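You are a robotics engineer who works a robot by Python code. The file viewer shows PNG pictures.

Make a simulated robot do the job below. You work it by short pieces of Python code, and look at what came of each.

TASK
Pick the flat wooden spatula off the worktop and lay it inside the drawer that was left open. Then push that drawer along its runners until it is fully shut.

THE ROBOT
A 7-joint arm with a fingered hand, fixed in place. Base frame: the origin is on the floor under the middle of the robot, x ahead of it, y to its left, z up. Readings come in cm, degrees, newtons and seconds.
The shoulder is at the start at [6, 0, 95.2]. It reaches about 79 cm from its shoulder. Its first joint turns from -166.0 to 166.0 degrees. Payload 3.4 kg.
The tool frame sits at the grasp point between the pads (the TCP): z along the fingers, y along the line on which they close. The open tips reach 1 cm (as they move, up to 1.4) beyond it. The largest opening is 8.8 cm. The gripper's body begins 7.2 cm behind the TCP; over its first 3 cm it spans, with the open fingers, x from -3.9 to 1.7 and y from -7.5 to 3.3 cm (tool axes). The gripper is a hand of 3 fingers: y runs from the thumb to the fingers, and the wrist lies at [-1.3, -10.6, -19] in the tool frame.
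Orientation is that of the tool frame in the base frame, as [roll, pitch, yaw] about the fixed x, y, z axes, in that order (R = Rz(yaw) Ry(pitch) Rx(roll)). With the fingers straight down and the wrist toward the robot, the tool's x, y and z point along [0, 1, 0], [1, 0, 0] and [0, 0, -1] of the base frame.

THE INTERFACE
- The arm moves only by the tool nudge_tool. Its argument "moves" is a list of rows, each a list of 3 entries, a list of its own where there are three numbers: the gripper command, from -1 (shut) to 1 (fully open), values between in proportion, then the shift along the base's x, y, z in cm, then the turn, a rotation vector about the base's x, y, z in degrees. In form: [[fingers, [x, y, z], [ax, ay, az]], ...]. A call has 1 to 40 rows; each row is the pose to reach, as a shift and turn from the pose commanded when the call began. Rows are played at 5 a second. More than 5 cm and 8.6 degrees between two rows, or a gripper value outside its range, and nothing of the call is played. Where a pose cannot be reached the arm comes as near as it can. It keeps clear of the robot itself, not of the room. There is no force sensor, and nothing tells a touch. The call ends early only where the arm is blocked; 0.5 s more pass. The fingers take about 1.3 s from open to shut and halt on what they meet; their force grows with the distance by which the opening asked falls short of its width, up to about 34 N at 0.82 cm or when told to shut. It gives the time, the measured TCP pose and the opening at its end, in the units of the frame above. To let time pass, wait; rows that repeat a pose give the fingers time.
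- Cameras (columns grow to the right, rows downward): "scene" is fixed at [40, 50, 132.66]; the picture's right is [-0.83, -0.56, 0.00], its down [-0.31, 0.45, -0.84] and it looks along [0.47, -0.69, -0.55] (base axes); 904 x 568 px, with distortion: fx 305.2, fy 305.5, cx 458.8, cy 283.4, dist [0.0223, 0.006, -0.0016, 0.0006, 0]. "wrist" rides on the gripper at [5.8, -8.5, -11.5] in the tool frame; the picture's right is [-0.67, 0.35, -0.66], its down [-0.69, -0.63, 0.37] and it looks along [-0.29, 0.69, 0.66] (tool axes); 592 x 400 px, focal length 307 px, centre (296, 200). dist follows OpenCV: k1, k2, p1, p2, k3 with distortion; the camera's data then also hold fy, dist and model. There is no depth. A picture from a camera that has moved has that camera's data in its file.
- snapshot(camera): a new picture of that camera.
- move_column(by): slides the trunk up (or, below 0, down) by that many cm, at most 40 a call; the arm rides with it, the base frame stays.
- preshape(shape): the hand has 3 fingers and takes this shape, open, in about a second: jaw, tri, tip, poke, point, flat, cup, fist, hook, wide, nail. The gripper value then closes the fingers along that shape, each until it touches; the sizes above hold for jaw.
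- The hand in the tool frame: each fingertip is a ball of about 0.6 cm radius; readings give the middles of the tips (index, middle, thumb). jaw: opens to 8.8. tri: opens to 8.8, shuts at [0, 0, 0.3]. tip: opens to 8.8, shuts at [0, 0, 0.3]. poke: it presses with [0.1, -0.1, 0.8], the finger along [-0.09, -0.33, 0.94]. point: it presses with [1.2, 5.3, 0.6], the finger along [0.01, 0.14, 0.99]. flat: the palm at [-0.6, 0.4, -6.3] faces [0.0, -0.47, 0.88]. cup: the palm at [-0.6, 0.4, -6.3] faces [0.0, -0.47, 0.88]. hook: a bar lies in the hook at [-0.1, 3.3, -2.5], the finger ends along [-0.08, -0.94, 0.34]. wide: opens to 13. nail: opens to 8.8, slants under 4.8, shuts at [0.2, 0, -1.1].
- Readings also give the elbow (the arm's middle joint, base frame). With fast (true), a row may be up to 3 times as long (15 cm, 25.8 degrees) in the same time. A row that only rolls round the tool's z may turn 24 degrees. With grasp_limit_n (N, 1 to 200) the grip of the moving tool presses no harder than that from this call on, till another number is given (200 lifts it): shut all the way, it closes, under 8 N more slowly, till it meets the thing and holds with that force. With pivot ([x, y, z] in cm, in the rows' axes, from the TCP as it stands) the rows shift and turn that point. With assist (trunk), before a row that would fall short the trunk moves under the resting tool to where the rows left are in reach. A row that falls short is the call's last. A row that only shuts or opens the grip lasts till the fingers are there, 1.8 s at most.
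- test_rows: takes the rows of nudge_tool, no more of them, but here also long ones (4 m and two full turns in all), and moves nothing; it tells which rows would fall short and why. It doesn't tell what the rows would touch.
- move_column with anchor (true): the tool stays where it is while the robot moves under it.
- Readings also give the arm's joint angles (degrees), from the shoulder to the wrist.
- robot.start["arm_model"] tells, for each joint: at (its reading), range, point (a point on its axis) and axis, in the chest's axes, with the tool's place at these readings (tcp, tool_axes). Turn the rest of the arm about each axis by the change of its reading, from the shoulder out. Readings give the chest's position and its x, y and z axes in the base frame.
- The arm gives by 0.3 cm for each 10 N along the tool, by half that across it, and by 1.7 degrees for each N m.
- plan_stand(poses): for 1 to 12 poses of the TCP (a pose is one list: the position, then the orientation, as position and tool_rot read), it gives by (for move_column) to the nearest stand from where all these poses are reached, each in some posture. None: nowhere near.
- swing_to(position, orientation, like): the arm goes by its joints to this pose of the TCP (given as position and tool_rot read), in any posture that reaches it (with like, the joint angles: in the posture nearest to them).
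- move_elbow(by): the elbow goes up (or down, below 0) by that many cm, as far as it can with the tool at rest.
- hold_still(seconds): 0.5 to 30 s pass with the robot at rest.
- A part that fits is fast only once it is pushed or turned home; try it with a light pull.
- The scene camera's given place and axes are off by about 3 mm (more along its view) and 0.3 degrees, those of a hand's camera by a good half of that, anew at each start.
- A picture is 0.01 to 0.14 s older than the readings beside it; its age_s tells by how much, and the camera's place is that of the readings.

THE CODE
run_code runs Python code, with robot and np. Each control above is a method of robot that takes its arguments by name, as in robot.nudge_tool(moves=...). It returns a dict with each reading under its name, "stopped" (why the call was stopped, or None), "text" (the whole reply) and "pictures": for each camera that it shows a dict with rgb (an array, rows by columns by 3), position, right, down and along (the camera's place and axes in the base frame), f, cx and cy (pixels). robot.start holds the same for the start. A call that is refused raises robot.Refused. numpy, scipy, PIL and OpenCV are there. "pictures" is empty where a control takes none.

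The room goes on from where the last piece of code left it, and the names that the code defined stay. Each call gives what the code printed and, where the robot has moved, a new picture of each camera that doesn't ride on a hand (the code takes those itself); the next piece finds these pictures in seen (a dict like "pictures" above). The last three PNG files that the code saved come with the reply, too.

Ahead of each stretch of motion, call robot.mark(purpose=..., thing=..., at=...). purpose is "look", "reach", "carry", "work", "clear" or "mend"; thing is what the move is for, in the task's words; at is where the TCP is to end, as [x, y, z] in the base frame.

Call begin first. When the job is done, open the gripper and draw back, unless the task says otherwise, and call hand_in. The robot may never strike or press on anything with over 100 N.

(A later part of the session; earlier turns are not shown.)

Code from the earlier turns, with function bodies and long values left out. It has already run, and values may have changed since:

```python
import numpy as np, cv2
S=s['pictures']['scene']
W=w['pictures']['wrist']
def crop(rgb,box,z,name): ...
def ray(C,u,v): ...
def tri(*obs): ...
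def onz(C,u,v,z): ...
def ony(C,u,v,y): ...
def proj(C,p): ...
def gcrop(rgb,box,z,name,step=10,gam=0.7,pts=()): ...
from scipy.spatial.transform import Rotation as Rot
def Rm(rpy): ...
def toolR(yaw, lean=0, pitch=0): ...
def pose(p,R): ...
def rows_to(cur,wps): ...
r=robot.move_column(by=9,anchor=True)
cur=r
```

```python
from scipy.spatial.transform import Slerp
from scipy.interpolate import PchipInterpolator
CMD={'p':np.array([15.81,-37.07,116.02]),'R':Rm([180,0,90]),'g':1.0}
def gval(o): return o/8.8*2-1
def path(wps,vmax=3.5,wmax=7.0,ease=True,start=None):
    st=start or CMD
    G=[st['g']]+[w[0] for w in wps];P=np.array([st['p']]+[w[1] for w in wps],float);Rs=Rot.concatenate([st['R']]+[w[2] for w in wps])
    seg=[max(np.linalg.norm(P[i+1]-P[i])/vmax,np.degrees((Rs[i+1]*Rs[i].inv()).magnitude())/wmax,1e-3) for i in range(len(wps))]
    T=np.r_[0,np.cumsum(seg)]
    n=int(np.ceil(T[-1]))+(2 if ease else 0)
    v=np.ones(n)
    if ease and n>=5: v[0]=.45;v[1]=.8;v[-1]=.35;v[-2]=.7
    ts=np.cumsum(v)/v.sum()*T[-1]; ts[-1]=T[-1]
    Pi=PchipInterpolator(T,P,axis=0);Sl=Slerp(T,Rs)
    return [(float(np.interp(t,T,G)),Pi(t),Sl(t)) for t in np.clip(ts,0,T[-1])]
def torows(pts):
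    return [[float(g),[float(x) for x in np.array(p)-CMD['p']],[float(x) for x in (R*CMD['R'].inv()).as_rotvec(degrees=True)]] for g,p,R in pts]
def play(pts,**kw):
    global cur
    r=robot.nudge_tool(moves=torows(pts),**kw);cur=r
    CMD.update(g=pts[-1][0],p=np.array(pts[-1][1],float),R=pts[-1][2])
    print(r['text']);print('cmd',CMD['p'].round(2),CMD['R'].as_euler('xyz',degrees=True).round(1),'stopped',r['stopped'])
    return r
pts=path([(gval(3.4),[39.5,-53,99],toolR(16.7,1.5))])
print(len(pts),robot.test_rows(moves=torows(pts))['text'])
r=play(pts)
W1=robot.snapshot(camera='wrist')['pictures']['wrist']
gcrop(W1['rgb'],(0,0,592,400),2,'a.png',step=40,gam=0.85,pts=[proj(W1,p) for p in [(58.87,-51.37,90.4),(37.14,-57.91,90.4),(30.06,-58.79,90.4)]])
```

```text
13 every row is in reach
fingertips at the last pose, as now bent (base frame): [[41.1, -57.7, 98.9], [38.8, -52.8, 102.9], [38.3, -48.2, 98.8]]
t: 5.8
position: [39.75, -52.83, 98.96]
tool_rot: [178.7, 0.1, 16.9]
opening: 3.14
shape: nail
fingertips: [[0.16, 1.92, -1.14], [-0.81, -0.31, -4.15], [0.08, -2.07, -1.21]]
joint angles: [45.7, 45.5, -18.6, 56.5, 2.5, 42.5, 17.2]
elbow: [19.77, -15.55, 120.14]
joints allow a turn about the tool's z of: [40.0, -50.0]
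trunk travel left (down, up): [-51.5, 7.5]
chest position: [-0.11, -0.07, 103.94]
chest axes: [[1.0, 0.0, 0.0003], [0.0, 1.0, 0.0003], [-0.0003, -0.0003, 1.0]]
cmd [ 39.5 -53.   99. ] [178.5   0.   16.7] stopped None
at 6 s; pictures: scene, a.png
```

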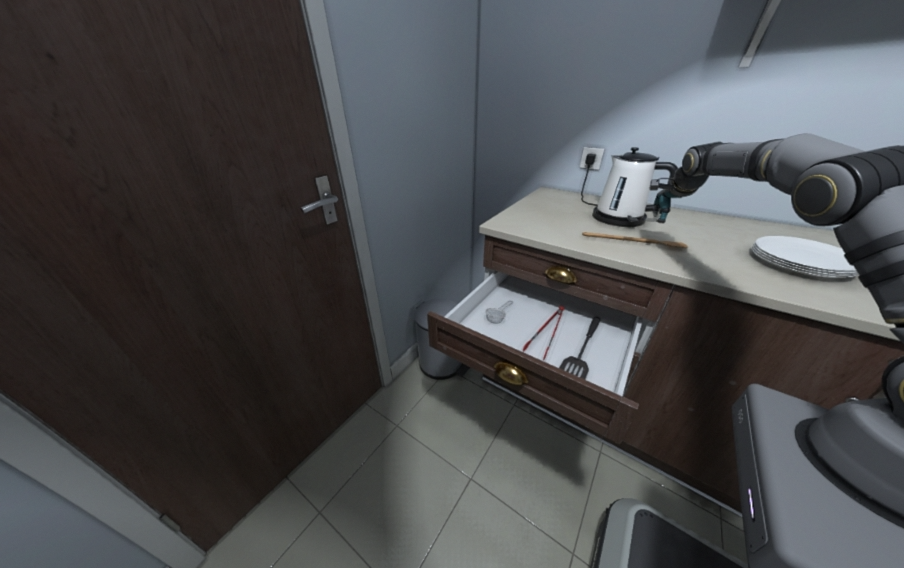

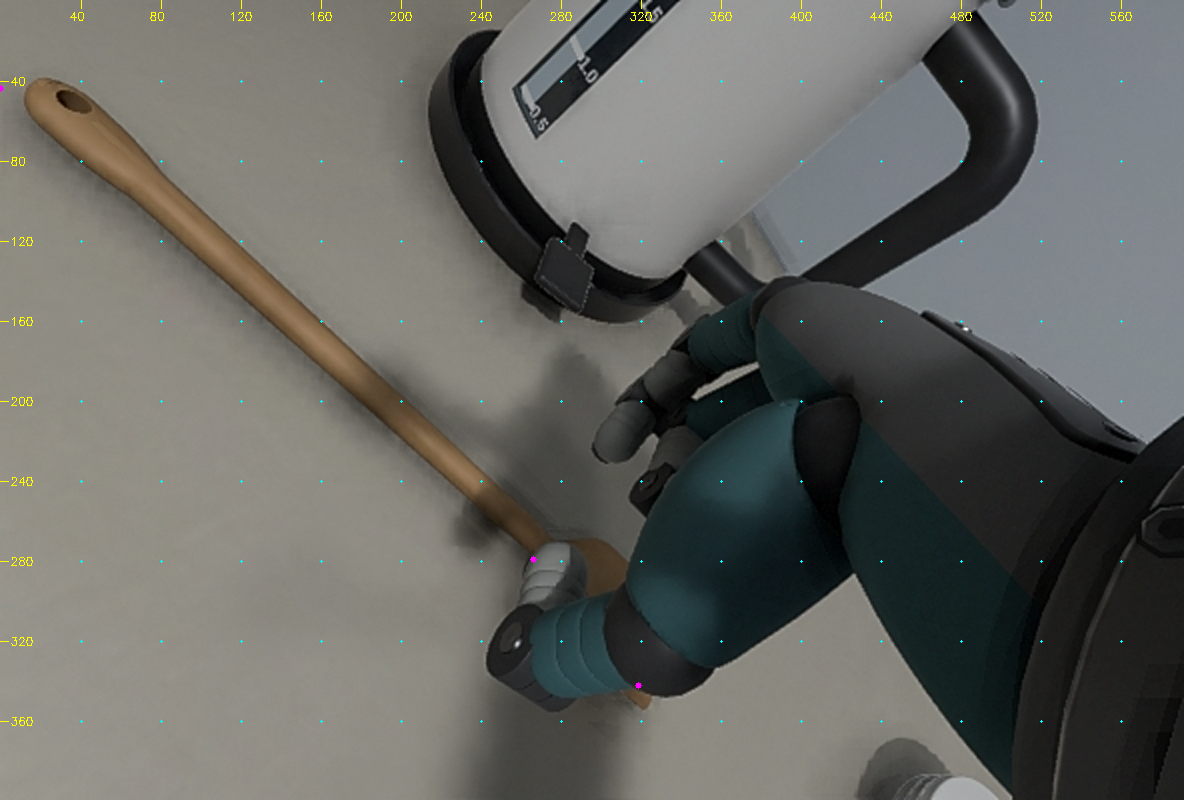

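```python
S1=seen['scene']
def mask(rgb,t=0.12):
    f=rgb.astype(float);return (f[...,0]-f[...,2])/(f.sum(2)/3+1)
m=mask(W1['rgb'])
edges=[]
for u in range(20,262,15):
    vc=int(50+ (u-20)*(272-50)/(268-20))
    v0=max(vc-30,0);col=m[v0:vc+30,u];bg=np.median(np.r_[col[:5],col[-5:]]);th=(bg+np.percentile(col,85))/2
    idx=np.where(col>th)[0];a,b=idx[0]+v0-.5,idx[-1]+v0+.5
    edges.append((u,a,b))
    pa,pb=onz(W1,u,a,90.4),onz(W1,u,b,90.4)
    n=np.array([-0.287,0.958,0])
    print(u,a,b,((pa+pb)/2).round(2),'w',round(float((pb-pa)@n),2))
print('hole',tri((W1,36.5,50),(S,586,232.5)))
print('end',tri((W1,13,42),(S,581.7,233.3)))
def plane(C,a,b):
    o,d1=ray(C,*a);_,d2=ray(C,*b);n=np.cross(d1,d2);n/=np.linalg.norm(n);return n,n@o
e=np.array(edges)[5:15];k=np.polyfit(e[:,0],(e[:,1]+e[:,2])/2,1)
p1=plane(W1,(80,np.polyval(k,80)),(240,np.polyval(k,240)))
mS=mask(S['rgb']);cs=[]
for u in range(595,655,3):
    col=S['rgb'][228:249,u].astype(float);d=np.abs(col[:,2]-np.median(np.r_[col[:3,2],col[-3:,2]]));d[d<20]=0;cs.append((u,228+(d*np.arange(21)).sum()/d.sum()))
cs=np.array(cs);print(cs.round(1).tolist())
m0=mask(W['rgb'])
c0=[]
for v in range(213,232,2):
    row=m0[v,316:334].copy();row-=np.median(m0[v,312:320]);row[row<0.15]=0;c0.append((v,316+(row*np.arange(18)).sum()/row.sum()))
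print(np.round(c0,1).tolist())
for v,u in c0[::3]:
    o,d=ray(W,u,v);print('W0xW1',(o+d*(p1[1]-p1[0]@o)/(p1[0]@d)).round(2))
for u,v in [(600,235.2),(620,237.3),(640,239.7),(650,240.7)]:
    o,d=ray(S,u,v);print('SxW1',(o+d*(p1[1]-p1[0]@o)/(p1[0]@d)).round(2))
gcrop(W1['rgb'],(0,20,200,220),5,'a.png',step=20,gam=0.8)
gcrop(W1['rgb'],(170,170,370,370),5,'b.png',step=20,gam=0.7)
```

```text
20 38.5 63.5 [ 58.36 -52.12  90.4 ] w 1.33
35 42.5 76.5 [ 57.74 -52.6   90.4 ] w 1.87
50 53.5 88.5 [ 56.88 -52.98  90.4 ] w 1.96
65 67.5 98.5 [ 55.95 -53.34  90.4 ] w 1.77
80 85.5 112.5 [ 54.7  -53.57  90.4 ] w 1.56
95 99.5 125.5 [ 53.6 -53.9  90.4] w 1.52
110 113.5 138.5 [ 52.46 -54.24  90.4 ] w 1.49
125 127.5 152.5 [ 51.26 -54.57  90.4 ] w 1.51
140 141.5 165.5 [ 50.04 -54.94  90.4 ] w 1.47
155 155.5 178.5 [ 48.78 -55.32  90.4 ] w 1.43
170 169.5 192.5 [ 47.44 -55.68  90.4 ] w 1.47
185 183.5 205.5 [ 46.1  -56.08  90.4 ] w 1.42
200 197.5 218.5 [ 44.7 -56.5  90.4] w 1.38
215 211.5 232.5 [ 43.22 -56.92  90.4 ] w 1.4
230 225.5 245.5 [ 41.7  -57.37  90.4 ] w 1.36
245 239.5 260.5 [ 40.08 -57.78  90.4 ] w 1.46
260 253.5 272.5 [ 38.49 -58.3   90.4 ] w 1.34
hole (array([ 58.24, -52.95,  90.43]), [0.11, 0.11])
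end (array([ 59.29, -52.26,  90.03]), [0.01, 0.01])
[[595.0, 235.7], [598.0, 235.4], [601.0, 236.0], [604.0, 236.2], [607.0, 236.6], [610.0, 236.9], [613.0, 236.6], [616.0, 236.9], [619.0, 237.3], [622.0, 236.9], [625.0, 236.9], [628.0, 237.5], [631.0, 237.4], [634.0, 238.0], [637.0, 239.0], [640.0, 239.2], [643.0, 240.9], [646.0, 241.1], [649.0, 241.2], [652.0, 241.4]]
[[213.0, 327.7], [215.0, 327.3], [217.0, 327.0], [219.0, 326.7], [221.0, 326.4], [223.0, 326.4], [225.0, 326.1], [227.0, 325.9], [229.0, 325.7], [231.0, 325.3]]
W0xW1 [ 51.36 -55.13  89.58]
W0xW1 [ 50.31 -55.71  89.19]
W0xW1 [ 48.89 -56.09  89.24]
W0xW1 [ 47.73 -56.57  89.03]
SxW1 [ 53.88 -54.08  90.01]
SxW1 [ 48.1  -55.71  90.09]
SxW1 [ 42.51 -57.4   90.01]
SxW1 [ 39.8  -58.15  90.06]
at 6 s; pictures: a.png, b.png
```

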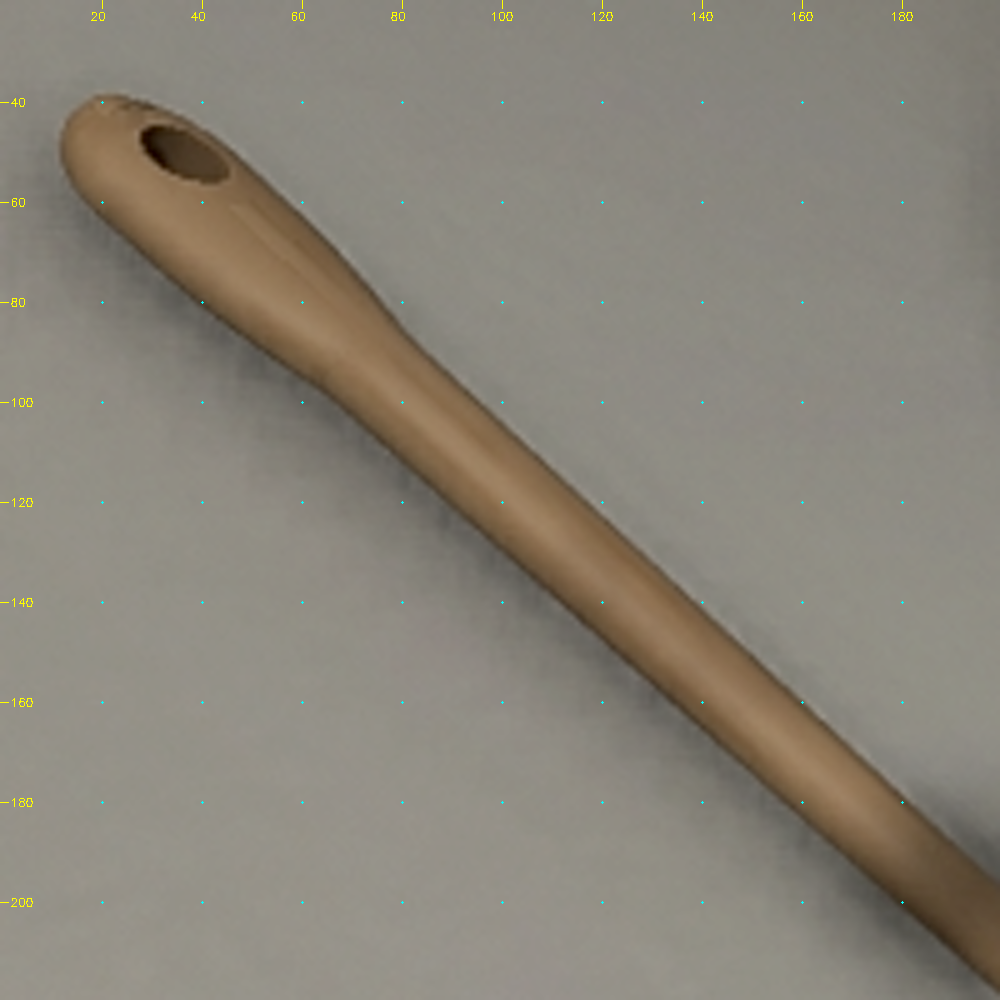

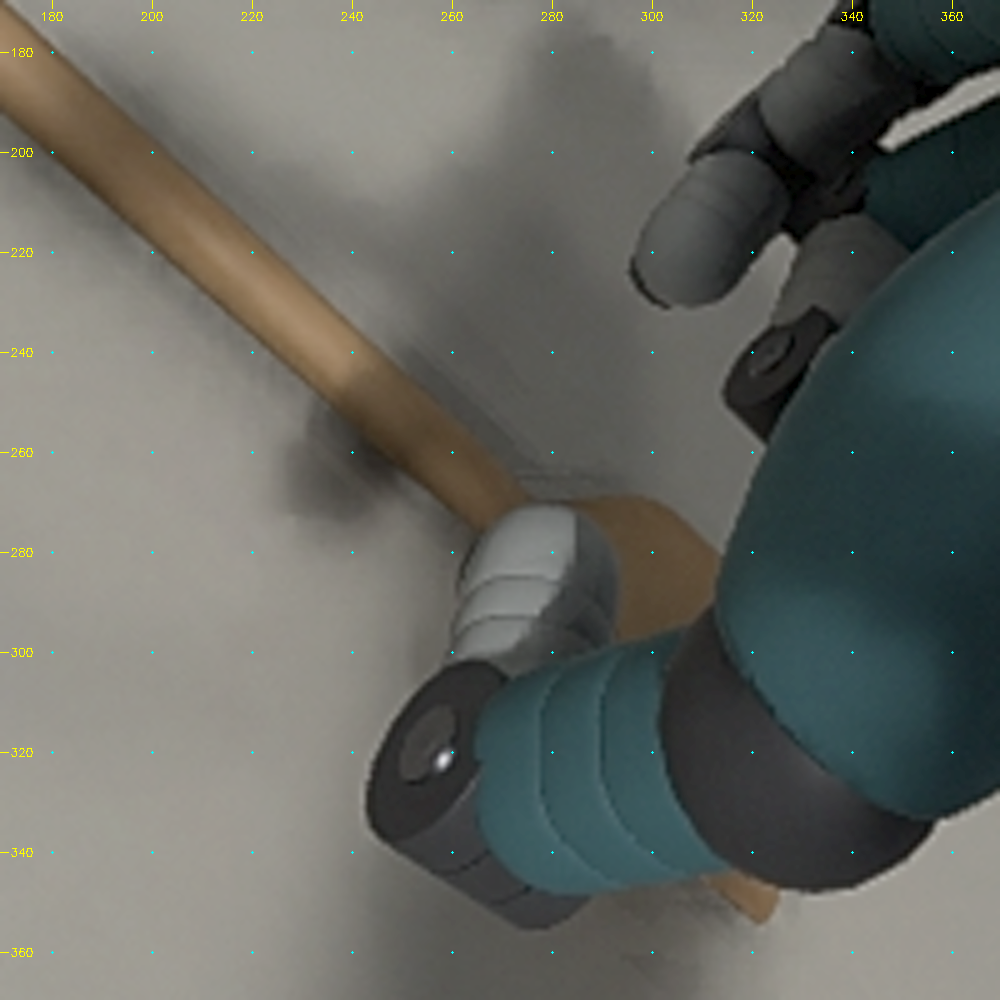

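```python
TIP=np.array([0.12,-0.07,-1.15])
def tcp_for(tipmid,R): return np.array(tipmid)-R.apply(TIP)
off=np.array(cur['position'])-CMD['p'];print(off)
CMD['p']=CMD['p']+np.array([0.15,0.1,-0.05])
for lean,pitch in ((3,3),(4,3),(5,4),(6,4)):
    R=toolR(16.1,lean,pitch)
    p=tcp_for([43.4,-57.15,90.1],R);wr=p+R.apply([-1.3,-10.6,-19])
    t=robot.test_rows(moves=torows([(0,p+[0,0,3.5],R),(0,p-[0,0,.5],R)]))
    print(lean,pitch,p.round(2),np.linalg.norm(wr-[6,0,104]).round(1),t['text'],'\n')
```

```text
[ 0.25  0.17 -0.04]
3 3 [ 43.38 -57.29  88.95] 56.8 every row is in reach
fingertips at the last pose, as now bent (base frame): [[44.0, -59.1, 89.8], [42.3, -57.1, 92.5], [42.9, -55.3, 89.6]] 

4 3 [ 43.38 -57.31  88.95] 56.5 every row is in reach
fingertips at the last pose, as now bent (base frame): [[44.0, -59.1, 89.8], [42.3, -57.1, 92.5], [42.9, -55.3, 89.5]] 

5 4 [ 43.41 -57.32  88.95] 56.1 every row is in reach
fingertips at the last pose, as now bent (base frame): [[44.0, -59.1, 89.8], [42.3, -57.0, 92.5], [42.9, -55.3, 89.5]] 

6 4 [ 43.41 -57.34  88.96] 55.8 every row is in reach
fingertips at the last pose, as now bent (base frame): [[44.0, -59.1, 89.9], [42.2, -57.0, 92.5], [42.9, -55.3, 89.5]]
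at 6 s; pictures: scene
```

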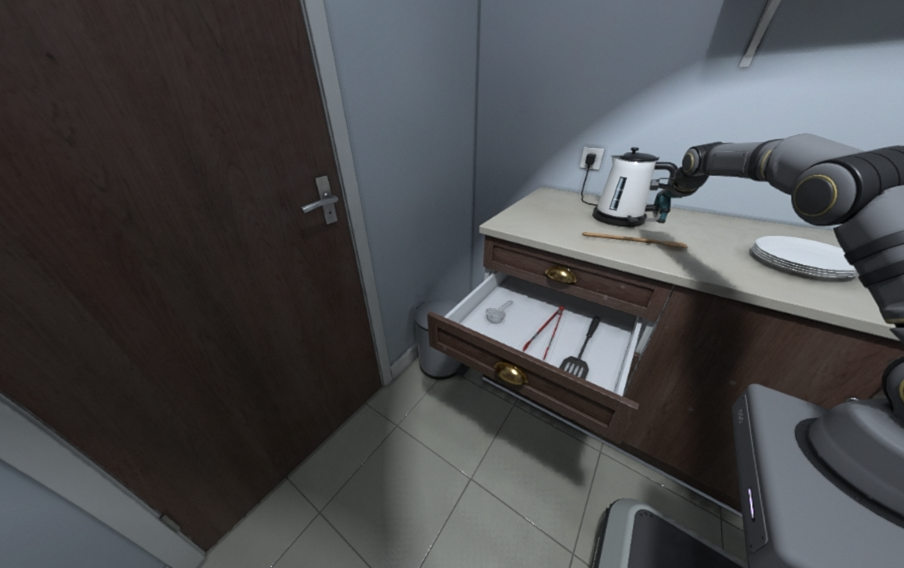

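```python
RG=toolR(16.1,4.5,3)
pg=tcp_for([43.3,-57.17,90.1],RG)
pts=path([(gval(3.0),pg+[-0.6,0.6,5],RG),(gval(3.0),pg+[0,0,2.3],RG)],vmax=2.5)
r=play(pts)
W2=robot.snapshot(camera='wrist')['pictures']['wrist']
def tips(r): return np.array(r['position'])+Rm(r['tool_rot']).apply(np.array(r['fingertips']))
print(tips(r).round(2))
gcrop(W2['rgb'],(0,0,592,400),2,'a.png',step=40,gam=0.75,pts=[proj(W2,p) for p in [(53.88,-54.08,90.01),(48.1,-55.71,90.09),(42.51,-57.4,90.01),(39.8,-58.15,90.06),*tips(r)]])
```

```text
t: 8.2
position: [43.4, -57.44, 91.37]
tool_rot: [175.6, -3.2, 16.5]
opening: 2.99
shape: nail
fingertips: [[0.11, 2.1, -0.97], [-0.77, -0.31, -4.02], [0.06, -2.21, -1.13]]
joint angles: [50.3, 66.9, -16.9, 33.7, 5.2, 40.1, 20.5]
elbow: [21.51, -19.85, 111.09]
joints allow a turn about the tool's z of: [10.0, -30.0]
trunk travel left (down, up): [-51.5, 7.5]
chest position: [-0.11, -0.08, 103.94]
chest axes: [[1.0, 0.0, 0.0002], [0.0, 1.0, 0.0004], [-0.0002, -0.0004, 1.0]]
cmd [ 43.29 -57.34  91.25] [175.5  -3.   16.3] stopped None
[[ 44.02 -59.36  92.5 ]
 [ 42.27 -57.13  95.31]
 [ 42.76 -55.24  92.33]]
at 8 s; pictures: scene, a.png
```

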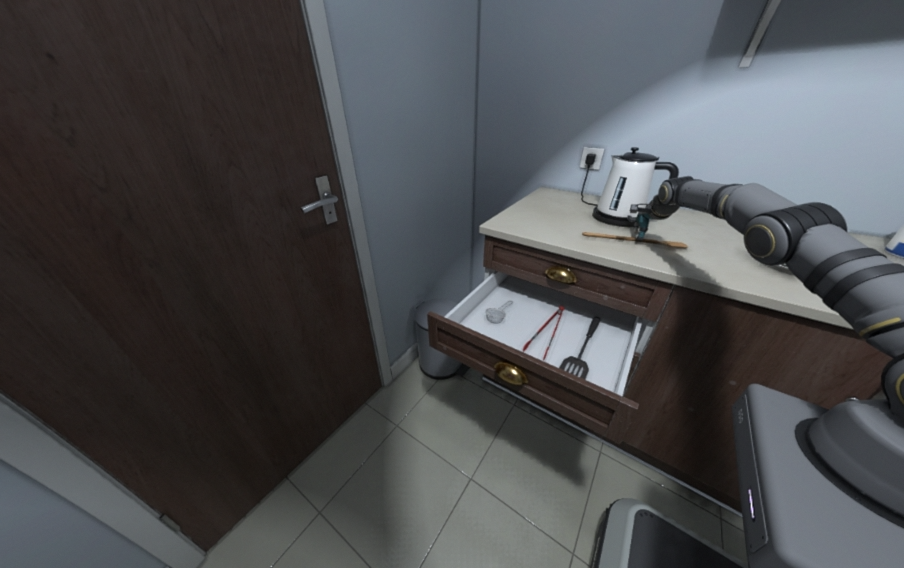

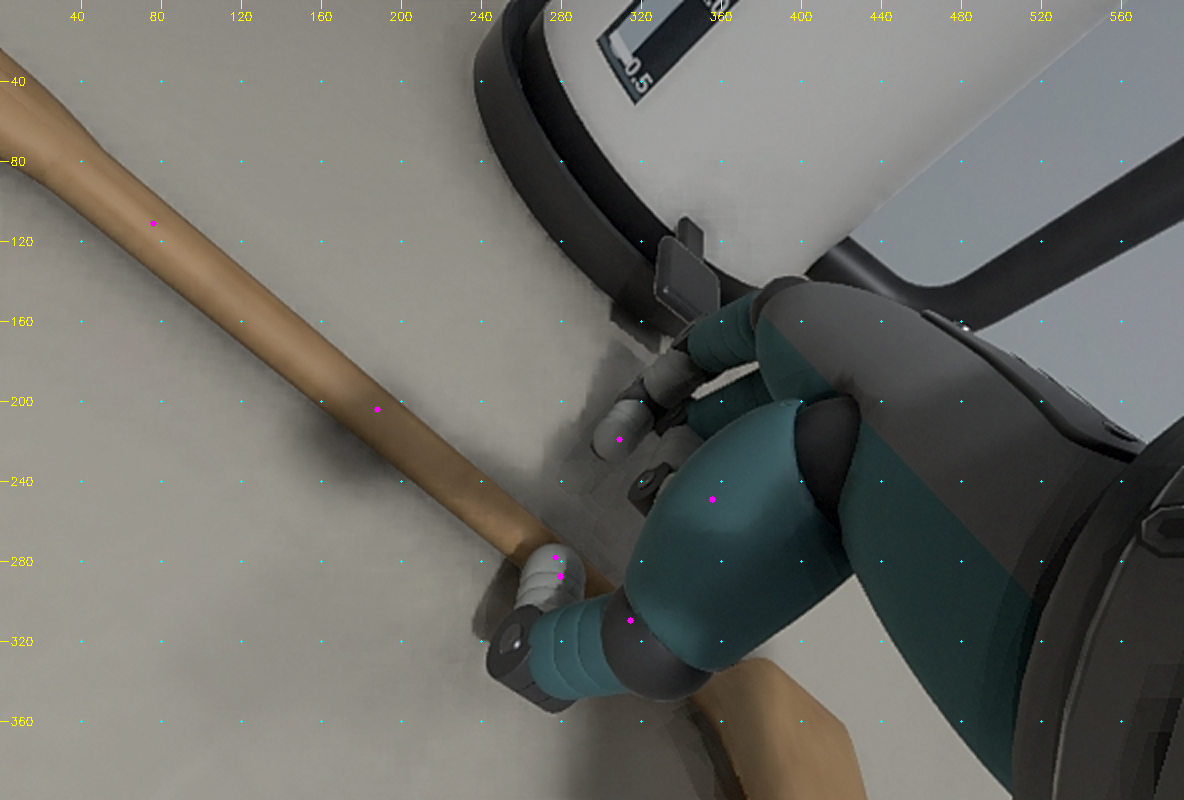

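```python
m=mask(W2['rgb']);E=[]
for u in range(60,250,15):
    vc=int(100+(u-60)*(278-111)/(277-76));v0=vc-35;col=m[v0:vc+35,u];bg=np.median(np.r_[col[:5],col[-5:]]);th=(bg+np.percentile(col,85))/2
    idx=np.where(col>th)[0];E.append((u,idx[0]+v0-.5,idx[-1]+v0+.5))
E=np.array(E);k2=np.polyfit(E[:,0],(E[:,1]+E[:,2])/2,1)
for u in (80,160,240,270):
    o,d=ray(W2,u,np.polyval(k2,u));print((o+d*(p1[1]-p1[0]@o)/(p1[0]@d)).round(2))
for u,a,b in E[::3]:
    o,da=ray(W2,u,a);_,db=ray(W2,u,b);ax=np.array([.961,.277,0]);c=onz(W2,u,(a+b)/2,90)
    na=np.cross(ax,da);na/=np.linalg.norm(na);nb=np.cross(ax,db);nb/=np.linalg.norm(nb)
    print(c,'apparent dia',round(abs(na@(c-o))+abs(nb@(c-o)),2))
print('kettle switch',tri((W1,268,137),(W2,327,143)),tri((W1,288,111),(W2,342,108)),'gauge',tri((W1,268,68.5),(W2,317,51)))
```

```text
[ 56.66 -56.89  84.94]
[ 50.98 -58.37  85.19]
[ 44.52 -60.05  85.48]
[ 41.86 -60.74  85.59]
[ 54.39 -53.74  90.  ] apparent dia 1.3
[ 52.29 -54.34  90.  ] apparent dia 1.26
[ 50.03 -55.02  90.  ] apparent dia 1.25
[ 47.56 -55.75  90.  ] apparent dia 1.24
[ 44.83 -56.54  90.  ] apparent dia 1.18
kettle switch (array([ 46.89, -64.2 ,  93.41]), [0.07, 0.07]) (array([ 48.49, -68.85,  93.63]), [0.04, 0.04]) gauge (array([ 52.37, -67.78,  94.97]), [0.04, 0.04])
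at 8 s; pictures: none, as the robot has not moved
```

```python
S2=robot.snapshot(camera='scene')['pictures']['scene']
P=[(52.37,-67.78,94.97),(46.89,-64.2,93.41),(48.49,-68.85,93.63),*tips(cur)]
print([proj(S2,p).round(1) for p in P])
gcrop(S2['rgb'],(595,185,675,255),13,'a.png',gam=0.7,pts=[proj(S2,p) for p in P])
gcrop(S['rgb'],(775,150,904,205),9,'b.png',gam=0.8,pts=[proj(S,p) for p in tips(robot.start)])
p2=plane(W2,(80,np.polyval(k2,80)),(240,np.polyval(k2,240)))
for u,v in [(600,235.4),(620,237.6),(640,239.8),(650,240.9)]:
    o,d=ray(S,u,v);print('SxW2',(o+d*(p2[1]-p2[0]@o)/(p2[0]@d)).round(2))
print(p1,p2)
```

```text
[array([617.9, 209.5]), array([632. , 220.1]), array([629.5, 214.4]), array([638.3, 229.4]), array([646.4, 224.5]), array([640.5, 235.2])]
SxW2 [ 53.84 -53.88  90.02]
SxW2 [ 48.06 -55.56  90.05]
SxW2 [ 42.49 -57.18  90.07]
SxW2 [ 39.78 -57.97  90.07]
(array([-0.23096999,  0.79199023, -0.56515868]), np.float64(-106.14811758648366)) (array([-0.22805206,  0.77716987, -0.5865145 ]), np.float64(-106.95364552665436))
at 8 s; pictures: a.png, b.png
```

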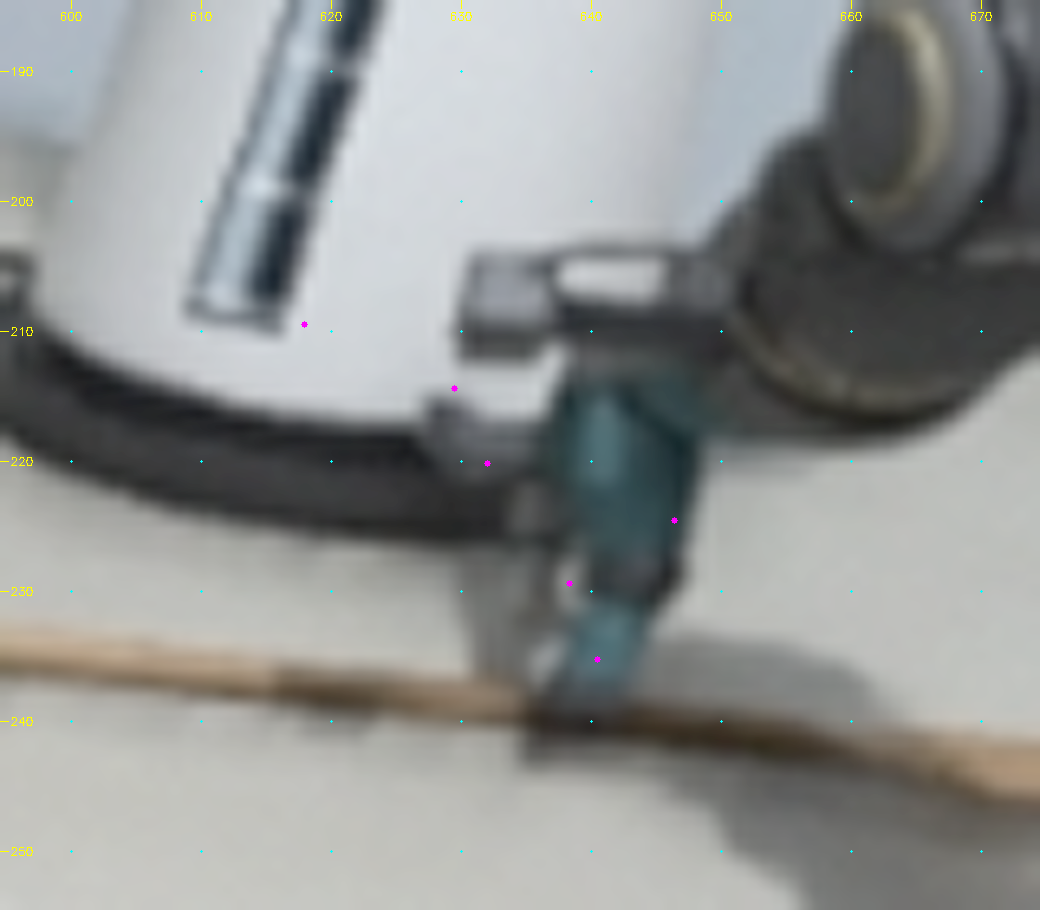

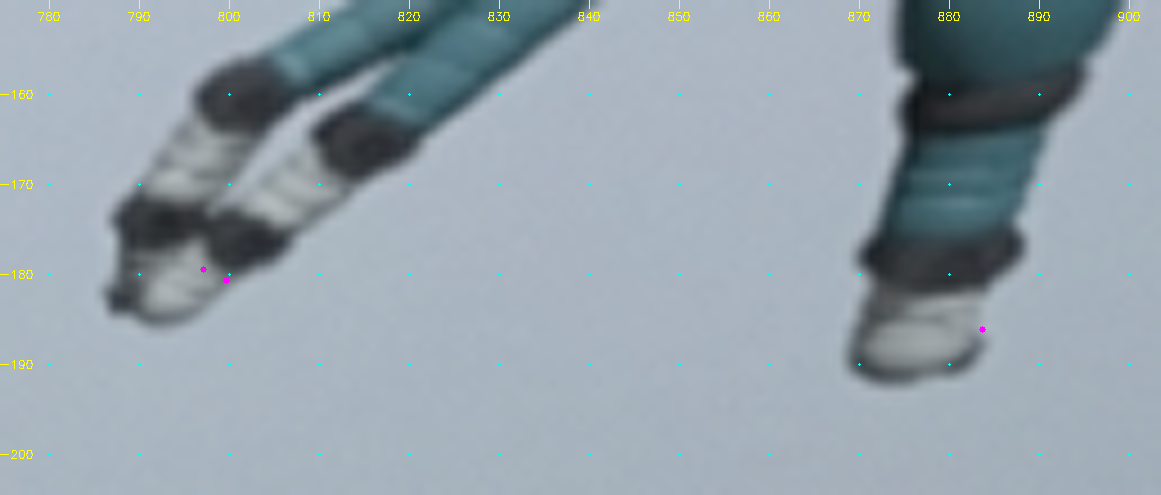

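```python
robot.mark(purpose='reach',thing='wooden spatula',at=[43.3,-56.9,89.2])
p0=CMD['p'].copy();g=CMD['g'];d=np.array([-0.12,0.5,0])
pts=[(g,p0+d*0.8+[0,0,-0.7],RG),(g,p0+d+[0,0,-1.4],RG),(g,p0+d+[0,0,-1.9],RG),(g,p0+d+[0,0,-2.15],RG),(g,p0+d+[0,0,-2.15],RG),(-1,p0+d+[0,0,-2.15],RG)]
r=play(pts,grasp_limit_n=10)
print(tips(r).round(2))
W3=robot.snapshot(camera='wrist')['pictures']['wrist']
gcrop(W3['rgb'],(0,0,592,400),2,'a.png',step=40,gam=0.7)
gcrop(W3['rgb'],(220,170,380,340),6,'b.png',step=20,gam=0.55)
```

```text
t: 10.8
position: [43.16, -56.9, 89.46]
tool_rot: [175.5, -3.2, 16.5]
opening: 0.72
shape: nail
fingertips: [[0.26, 0.6, -1.08], [-0.75, -0.3, -4.17], [0.19, -1.22, -1.29]]
joint angles: [49.1, 65.0, -17.1, 40.9, 5.1, 35.0, 20.8]
elbow: [21.61, -19.43, 112.04]
joints allow a turn about the tool's z of: [20.0, -40.0]
trunk travel left (down, up): [-51.5, 7.5]
chest position: [-0.15, -0.02, 103.94]
chest axes: [[1.0, 0.0, 0.0007], [0.0, 1.0, -0.0002], [-0.0007, 0.0002, 1.0]]
cmd [ 43.17 -56.84  89.1 ] [175.5  -3.   16.3] stopped None
[[ 43.49 -57.34  90.6 ]
 [ 42.04 -56.58  93.55]
 [ 42.9  -55.6   90.66]]
at 11 s; pictures: scene, a.png, b.png
```

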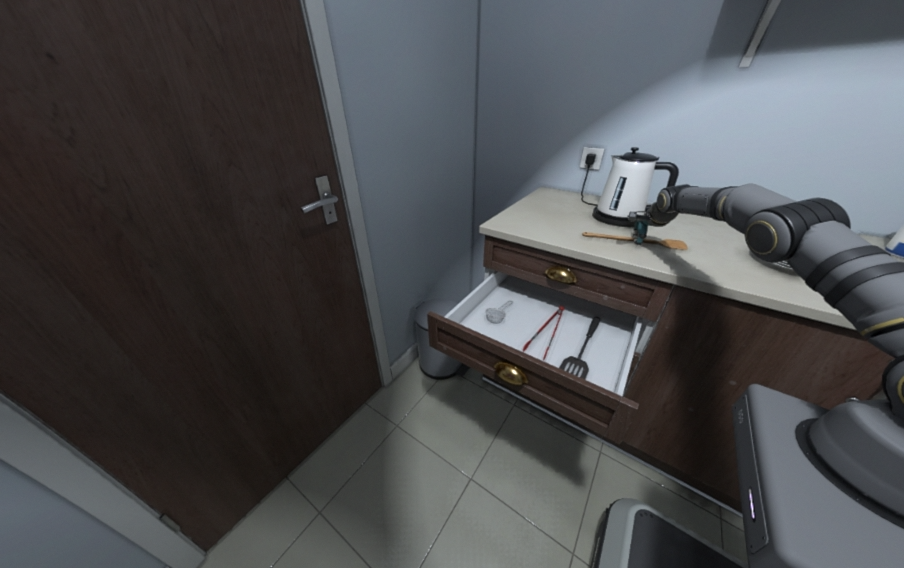

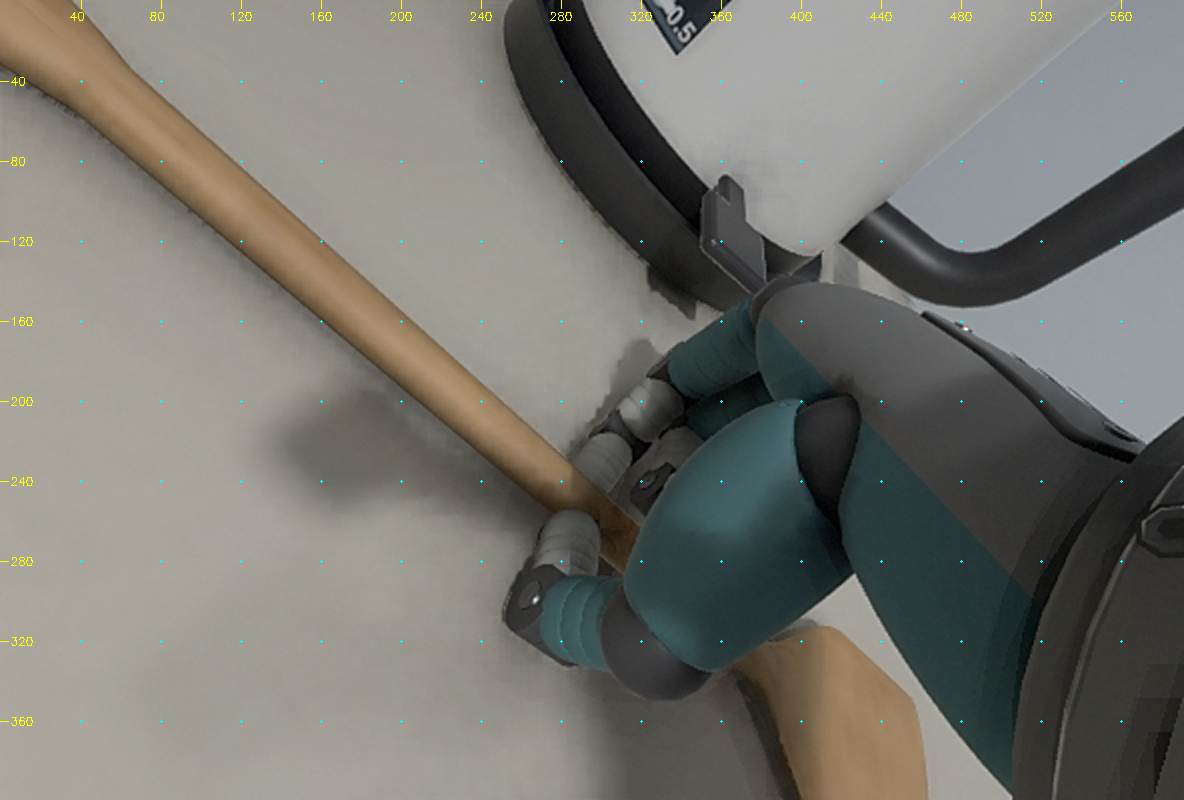

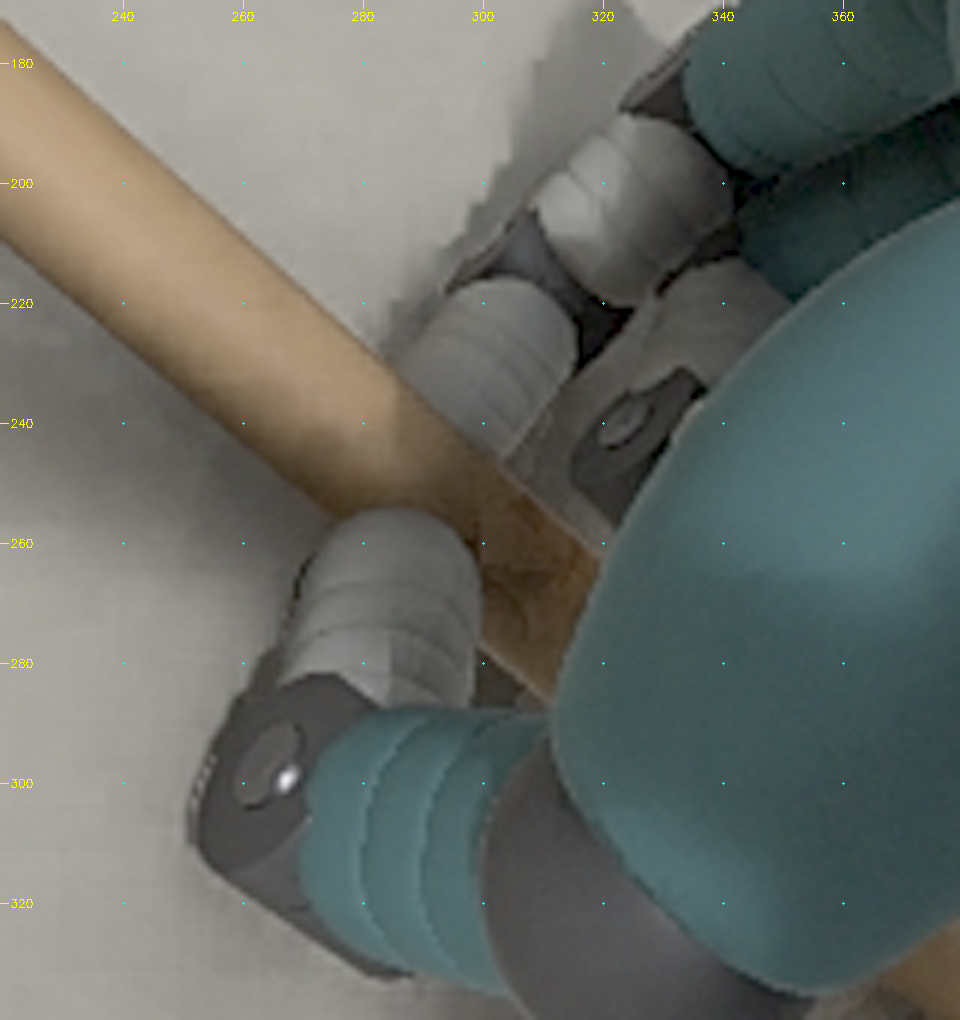

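```python
robot.mark(purpose='carry',thing='wooden spatula',at=[52.7,-28.5,61.5])
p0=CMD['p'].copy()
pts=[(-1,p0+[0,y,z],RG) for y,z in [(0,.7),(0,1.5),(0,2.3),(0.1,3.1),(0.4,4.0),(0.9,5.0),(1.5,5.8)]]
r=play(pts)
print(tips(r).round(2))
W4=robot.snapshot(camera='wrist')['pictures']['wrist']
S4=robot.snapshot(camera='scene')['pictures']['scene']
gcrop(W4['rgb'],(0,0,592,400),2,'a.png',step=40,gam=0.7)
gcrop(S4['rgb'],(570,185,710,265),9,'b.png',gam=0.8)
```

```text
t: 12.7
position: [43.33, -55.56, 94.97]
tool_rot: [175.5, -3.2, 16.5]
opening: 0.44
shape: nail
fingertips: [[0.63, 0.47, -1.0], [-0.7, -0.27, -4.89], [0.17, -1.18, -1.23]]
joint angles: [47.2, 57.1, -17.8, 45.0, 4.4, 38.9, 20.7]
elbow: [21.04, -17.85, 115.44]
joints allow a turn about the tool's z of: [20.0, -40.0]
trunk travel left (down, up): [-51.5, 7.5]
chest position: [-0.1, -0.07, 103.94]
chest axes: [[1.0, 0.0, 0.0002], [0.0, 1.0, 0.0003], [-0.0002, -0.0003, 1.0]]
cmd [ 43.17 -55.34  94.9 ] [175.5  -3.   16.3] stopped None
[[ 43.99 -55.77  96.04]
 [ 42.21 -55.21  99.78]
 [ 43.07 -54.31  96.11]]
at 13 s; pictures: scene, a.png, b.png
```

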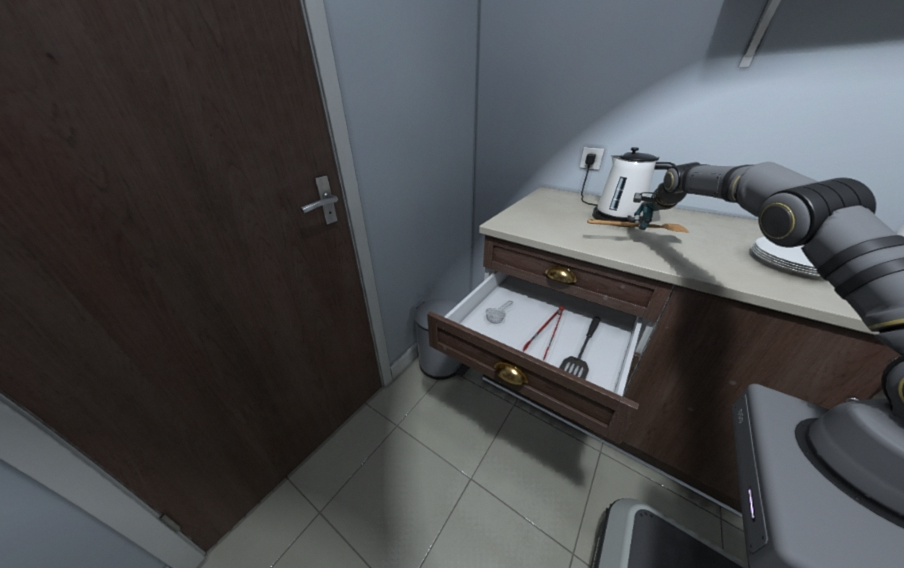

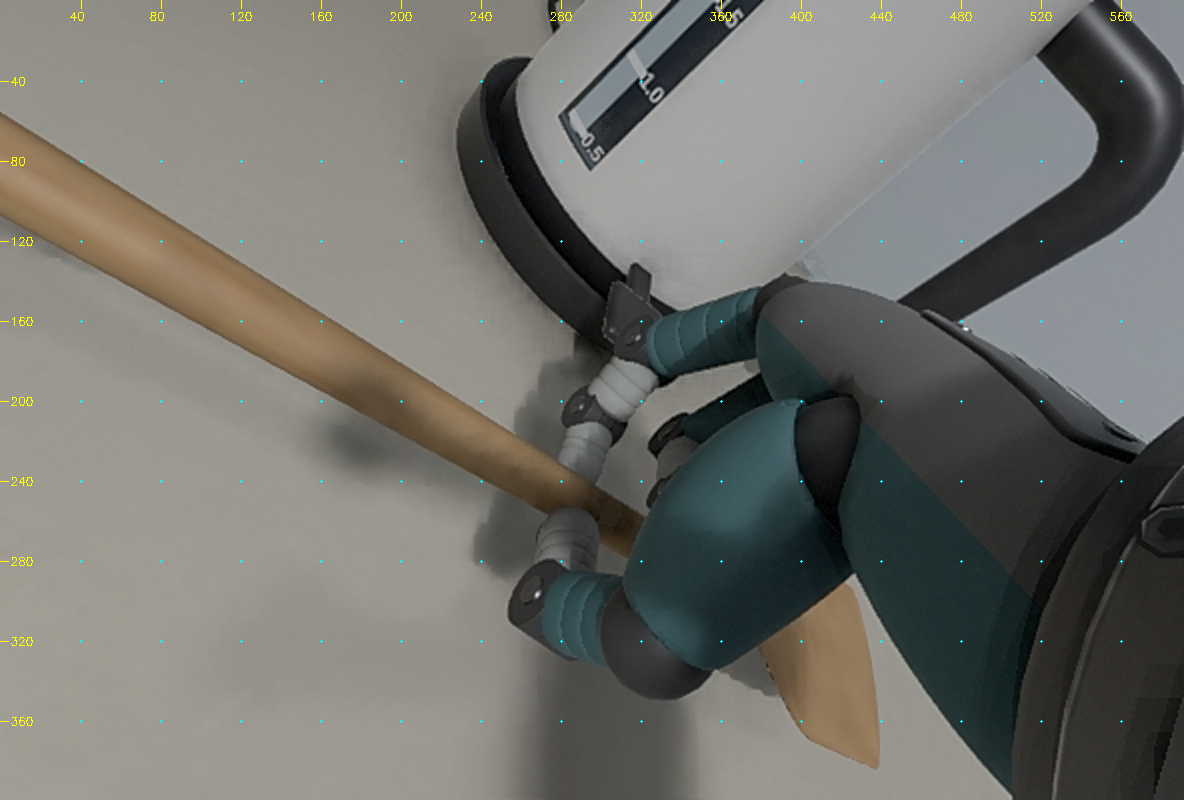

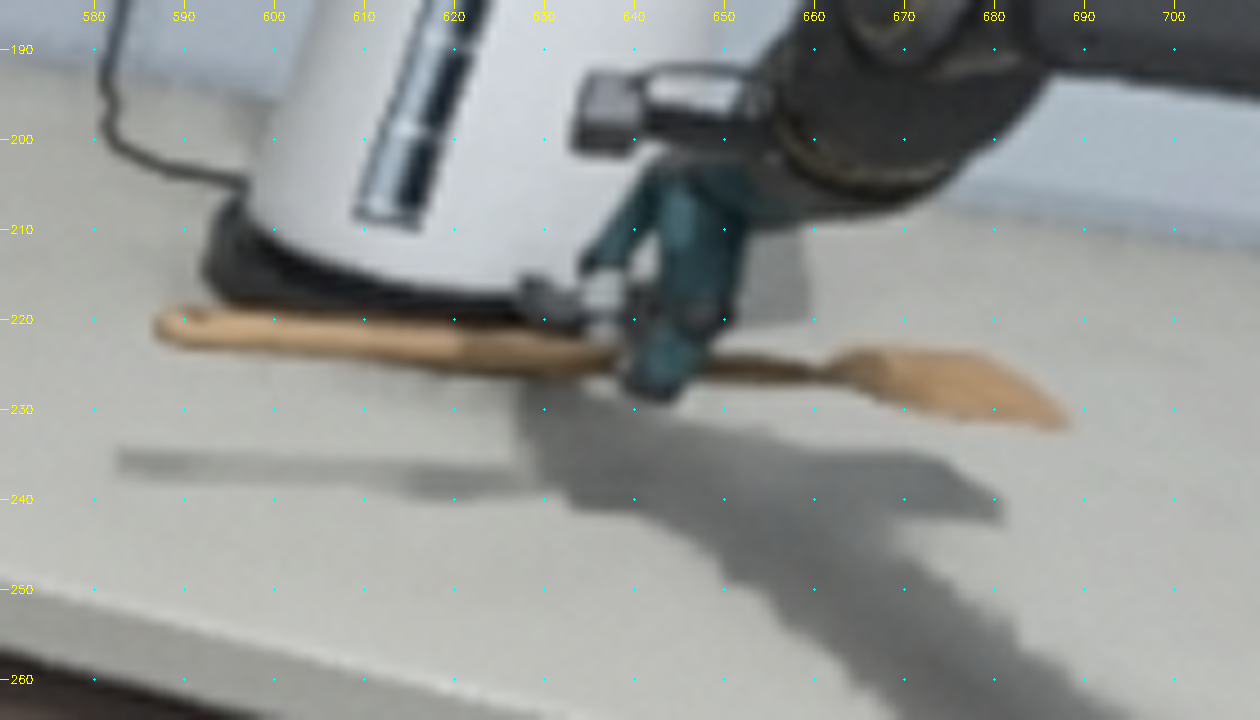

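```python
import time
time.sleep(1.5)
sn=robot.snapshot(camera='wrist');W5=sn['pictures']['wrist'];print({k:v for k,v in sn.items() if k!='pictures'})
def corr(C):
    C=dict(C);Rc=Rot.from_rotvec(np.radians(0.30)*np.array(C['down'])+np.radians(0.11)*np.array(C['right']))
    for k in ('right','down','along'):C[k]=Rc.apply(C[k])
    return C
SC=corr(S)
print([proj(SC,p).round(1) for p in [(52.37,-67.78,94.97),(48.49,-68.85,93.63),*tips(robot.start)]])
def hline(Wp,us,guess):
    m=mask(Wp['rgb']);E=[]
    for u in us:
        vc=int(guess(u));v0=max(vc-42,0);col=m[v0:vc+42,u];bg=np.median(np.r_[col[:5],col[-5:]]);th=(bg+np.percentile(col,85))/2
        idx=np.where(col>th)[0];E.append((u,idx[0]+v0-.5,idx[-1]+v0+.5))
    E=np.array(E);return np.polyfit(E[:,0],(E[:,1]+E[:,2])/2,1)
k4=hline(W4,range(20,260,15),lambda u:82+u*0.565);k5=hline(W5,range(20,260,15),lambda u:82+u*0.565);print(k4,k5)
p4=plane(W5,(20,np.polyval(k5,20)),(240,np.polyval(k5,240)))
Hp=[]
for u,v in [(586.7,220.7),(600,221.7),(615,222.8),(630,224),(655,225.5)]:
    o,d=ray(SC,u,v);Hp.append(o+d*(p4[1]-p4[0]@o)/(p4[0]@d));print(Hp[-1].round(2))
print('blade tip',tri((SC,688.5,232),(W5,438,383)))
print('blade other corner',tri((SC,678,223.7),(W5,425,293)))
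gcrop(W5['rgb'],(220,130,460,400),4,'a.png',step=20,gam=0.7)
```

```text
{'stopped': None, 'text': 'taken', 'taken': ''}
[array([615.8, 210.3]), array([627.2, 215.2]), array([795.5, 182. ]), array([793.1, 180.8]), array([878.1, 187.7])]
[ 0.58710784 81.61446078] [ 0.58710784 81.61446078]
[ 57.17 -46.57  97.09]
[ 53.71 -48.74  96.8 ]
[ 49.82 -51.17  96.49]
[ 45.92 -53.65  96.12]
[ 39.5  -57.55  95.72]
blade tip (array([ 30.76, -59.88,  94.78]), [0.03, 0.03])
blade other corner (array([ 33.8 , -64.85,  95.02]), [0.06, 0.06])
at 13 s; pictures: a.png
```

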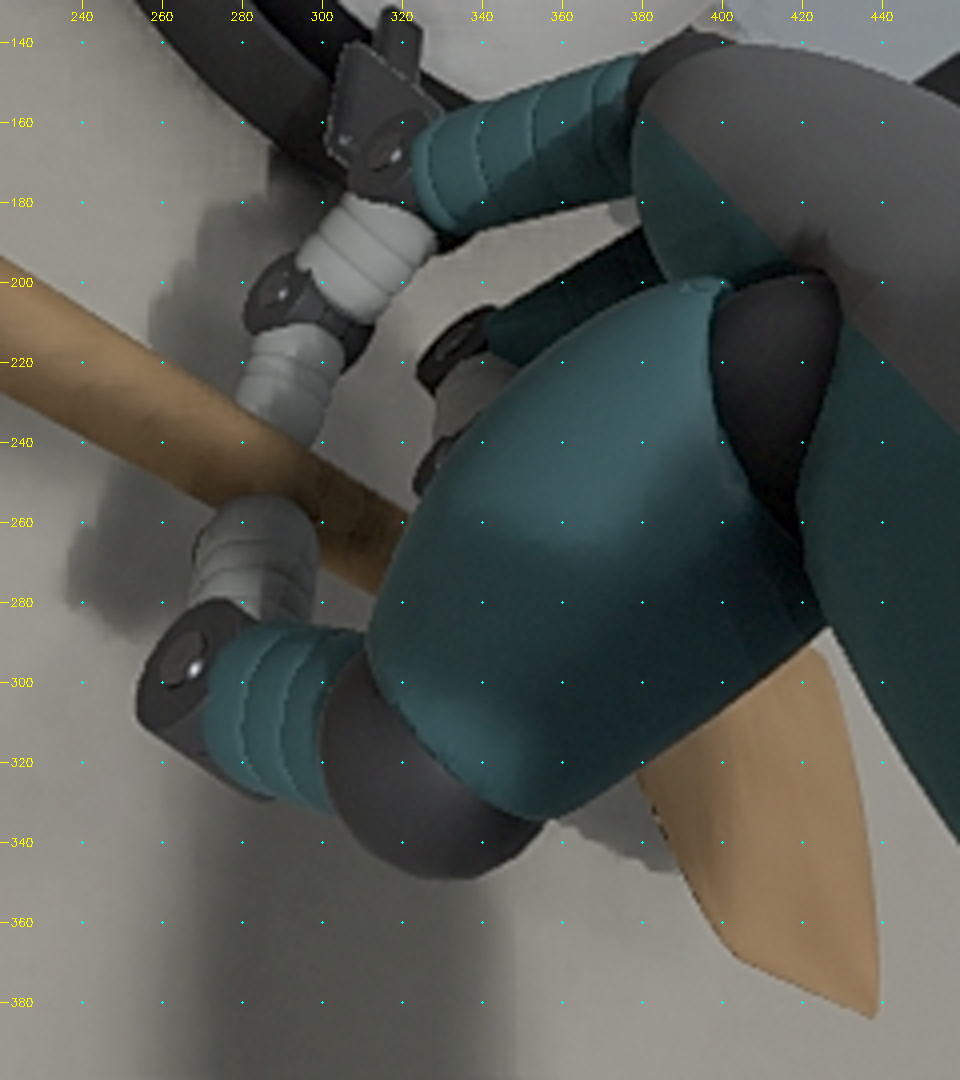

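```python
Rn=Rm(cur['tool_rot']);pn=np.array(cur['position'])
SP={'hend':Hp[0],'pinch':np.array([43.5,-55.1,95.95]),'neck':np.array([38.2,-58.3,95.6]),'tipA':np.array([30.76,-59.88,94.78]),'tipB':np.array([33.8,-64.85,95.02])}
SPt={k:Rn.inv().apply(v-pn) for k,v in SP.items()};print({k:v.round(1) for k,v in SPt.items()})
print('worktop corner',tri((SC,479,225.3),(W,333.5,80.7)))
print('front top far outer',tri((SC,427.2,313.5),(W,212,27)),'near inner',tri((SC,638.3,403.3),(W,5,131.5)))
print('tong',tri((SC,523,350),(W,167.5,120.5)),tri((SC,543.5,359),(W,148.5,133)),tri((SC,559,310.5),(W,231,197)))
print('strainer',tri((SC,511,301),(W,254,158.5)),onz(W,226,118,64),onz(W,215,120,63),onz(W,219,104,64))
print('trunk corner',tri((SC,728,414),({**corr(S2),'position':S2['position']-np.array([0,0,8.8])},752,385)))
def Rhead(h,roll=0,pit=0):
    # spatula heading h; roll about its axis; pit>0 lowers the handle end
    ax=np.array([np.cos(np.radians(h)),np.sin(np.radians(h)),0]);side=np.array([-ax[1],ax[0],0])
    return Rot.from_rotvec(np.radians(pit)*side)*Rot.from_rotvec(-np.radians(roll)*ax)*Rot.from_euler('z',h-32,degrees=True)*RG
def at(pinch,R): return np.array(pinch,float)-R.apply(SPt['pinch'])
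def show(p,R):
    wr=p+R.apply([-1.3,-10.6,-19])
    print('tcp',p.round(1),R.as_euler('xyz',degrees=True).round(0),{k:(p+R.apply(v)).round(1).tolist() for k,v in SPt.items()},'wrist',wr.round(1),np.hypot(wr[0]-6,wr[1]).round(1),'cam',(p+R.apply([5.8,-8.5,-11.5])).round(1))
for pin,h,ro,pi in [((62,-23.5,94),55,4,2),((65,-27,69),62,7,3),((67,-29,62),80,8,3)]:
    R=Rhead(h,ro,pi);show(at(pin,R),R)
R=Rhead(80,8,3);print(robot.plan_stand(poses=[pose(at((67,-29,62),R),R)])['text'])
```

```text
{'hend': array([15.9, -4.6, -1.6]), 'pinch': array([ 0.3, -0.3, -1. ]), 'neck': array([-5.7,  1.2, -0.9]), 'tipA': array([-13.3,   0.6,  -0.5]), 'tipB': array([-11.8,   6.2,  -0.2])}
worktop corner (array([ 91.4 , -39.9 ,  90.05]), [0.02, 0.02])
front top far outer (array([89.78, -6.7 , 72.69]), [0.21, 0.21]) near inner (array([30.61, -8.2 , 72.6 ]), [0.07, 0.07])
tong (array([ 61.48, -18.03,  63.48]), [0.28, 0.28]) (array([ 54.79, -17.89,  63.55]), [0.21, 0.21]) (array([ 58.01, -42.3 ,  64.  ]), [0.36, 0.36])
strainer (array([ 76.14, -40.75,  61.98]), [0.1, 0.1]) [ 77.42 -26.76  64.  ] [ 74.58 -25.14  63.  ] [ 79.45 -22.59  64.  ]
trunk corner (array([ 16.65, -10.82,  77.39]), [0.03, 0.03])
tcp [ 62.1 -24.1  93.1] [171.  -2.  40.] {'hend': [71.2, -10.3, 94.5], 'pinch': [62.0, -23.5, 94.0], 'neck': [58.4, -28.5, 93.9], 'tipA': [52.2, -32.9, 93.2], 'tipB': [56.9, -36.3, 93.8]} wrist [ 52.  -15.  110.1] 48.4 cam [ 59.7 -12.8 103.3]
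tcp [ 65.2 -27.6  68.1] [168.  -2.  47.] {'hend': [72.5, -12.7, 69.2], 'pinch': [65.0, -27.0, 69.0], 'neck': [62.0, -32.4, 69.0], 'tipA': [56.4, -37.6, 68.3], 'tipB': [61.5, -40.3, 69.2]} wrist [ 53.4 -19.1  84.4] 51.1 cam [ 61.1 -16.3  77.8]
tcp [ 67.3 -29.5  61.1] [167.  -2.  65.] {'hend': [69.7, -13.1, 62.2], 'pinch': [67.0, -29.0, 62.0], 'neck': [65.9, -35.1, 62.0], 'tipA': [62.2, -41.7, 61.2], 'tipB': [67.8, -42.8, 62.3]} wrist [ 53.3 -25.1  77.2] 53.5 cam [ 59.8 -20.   70.6]
by: -20.0
at 13 s; pictures: scene
```

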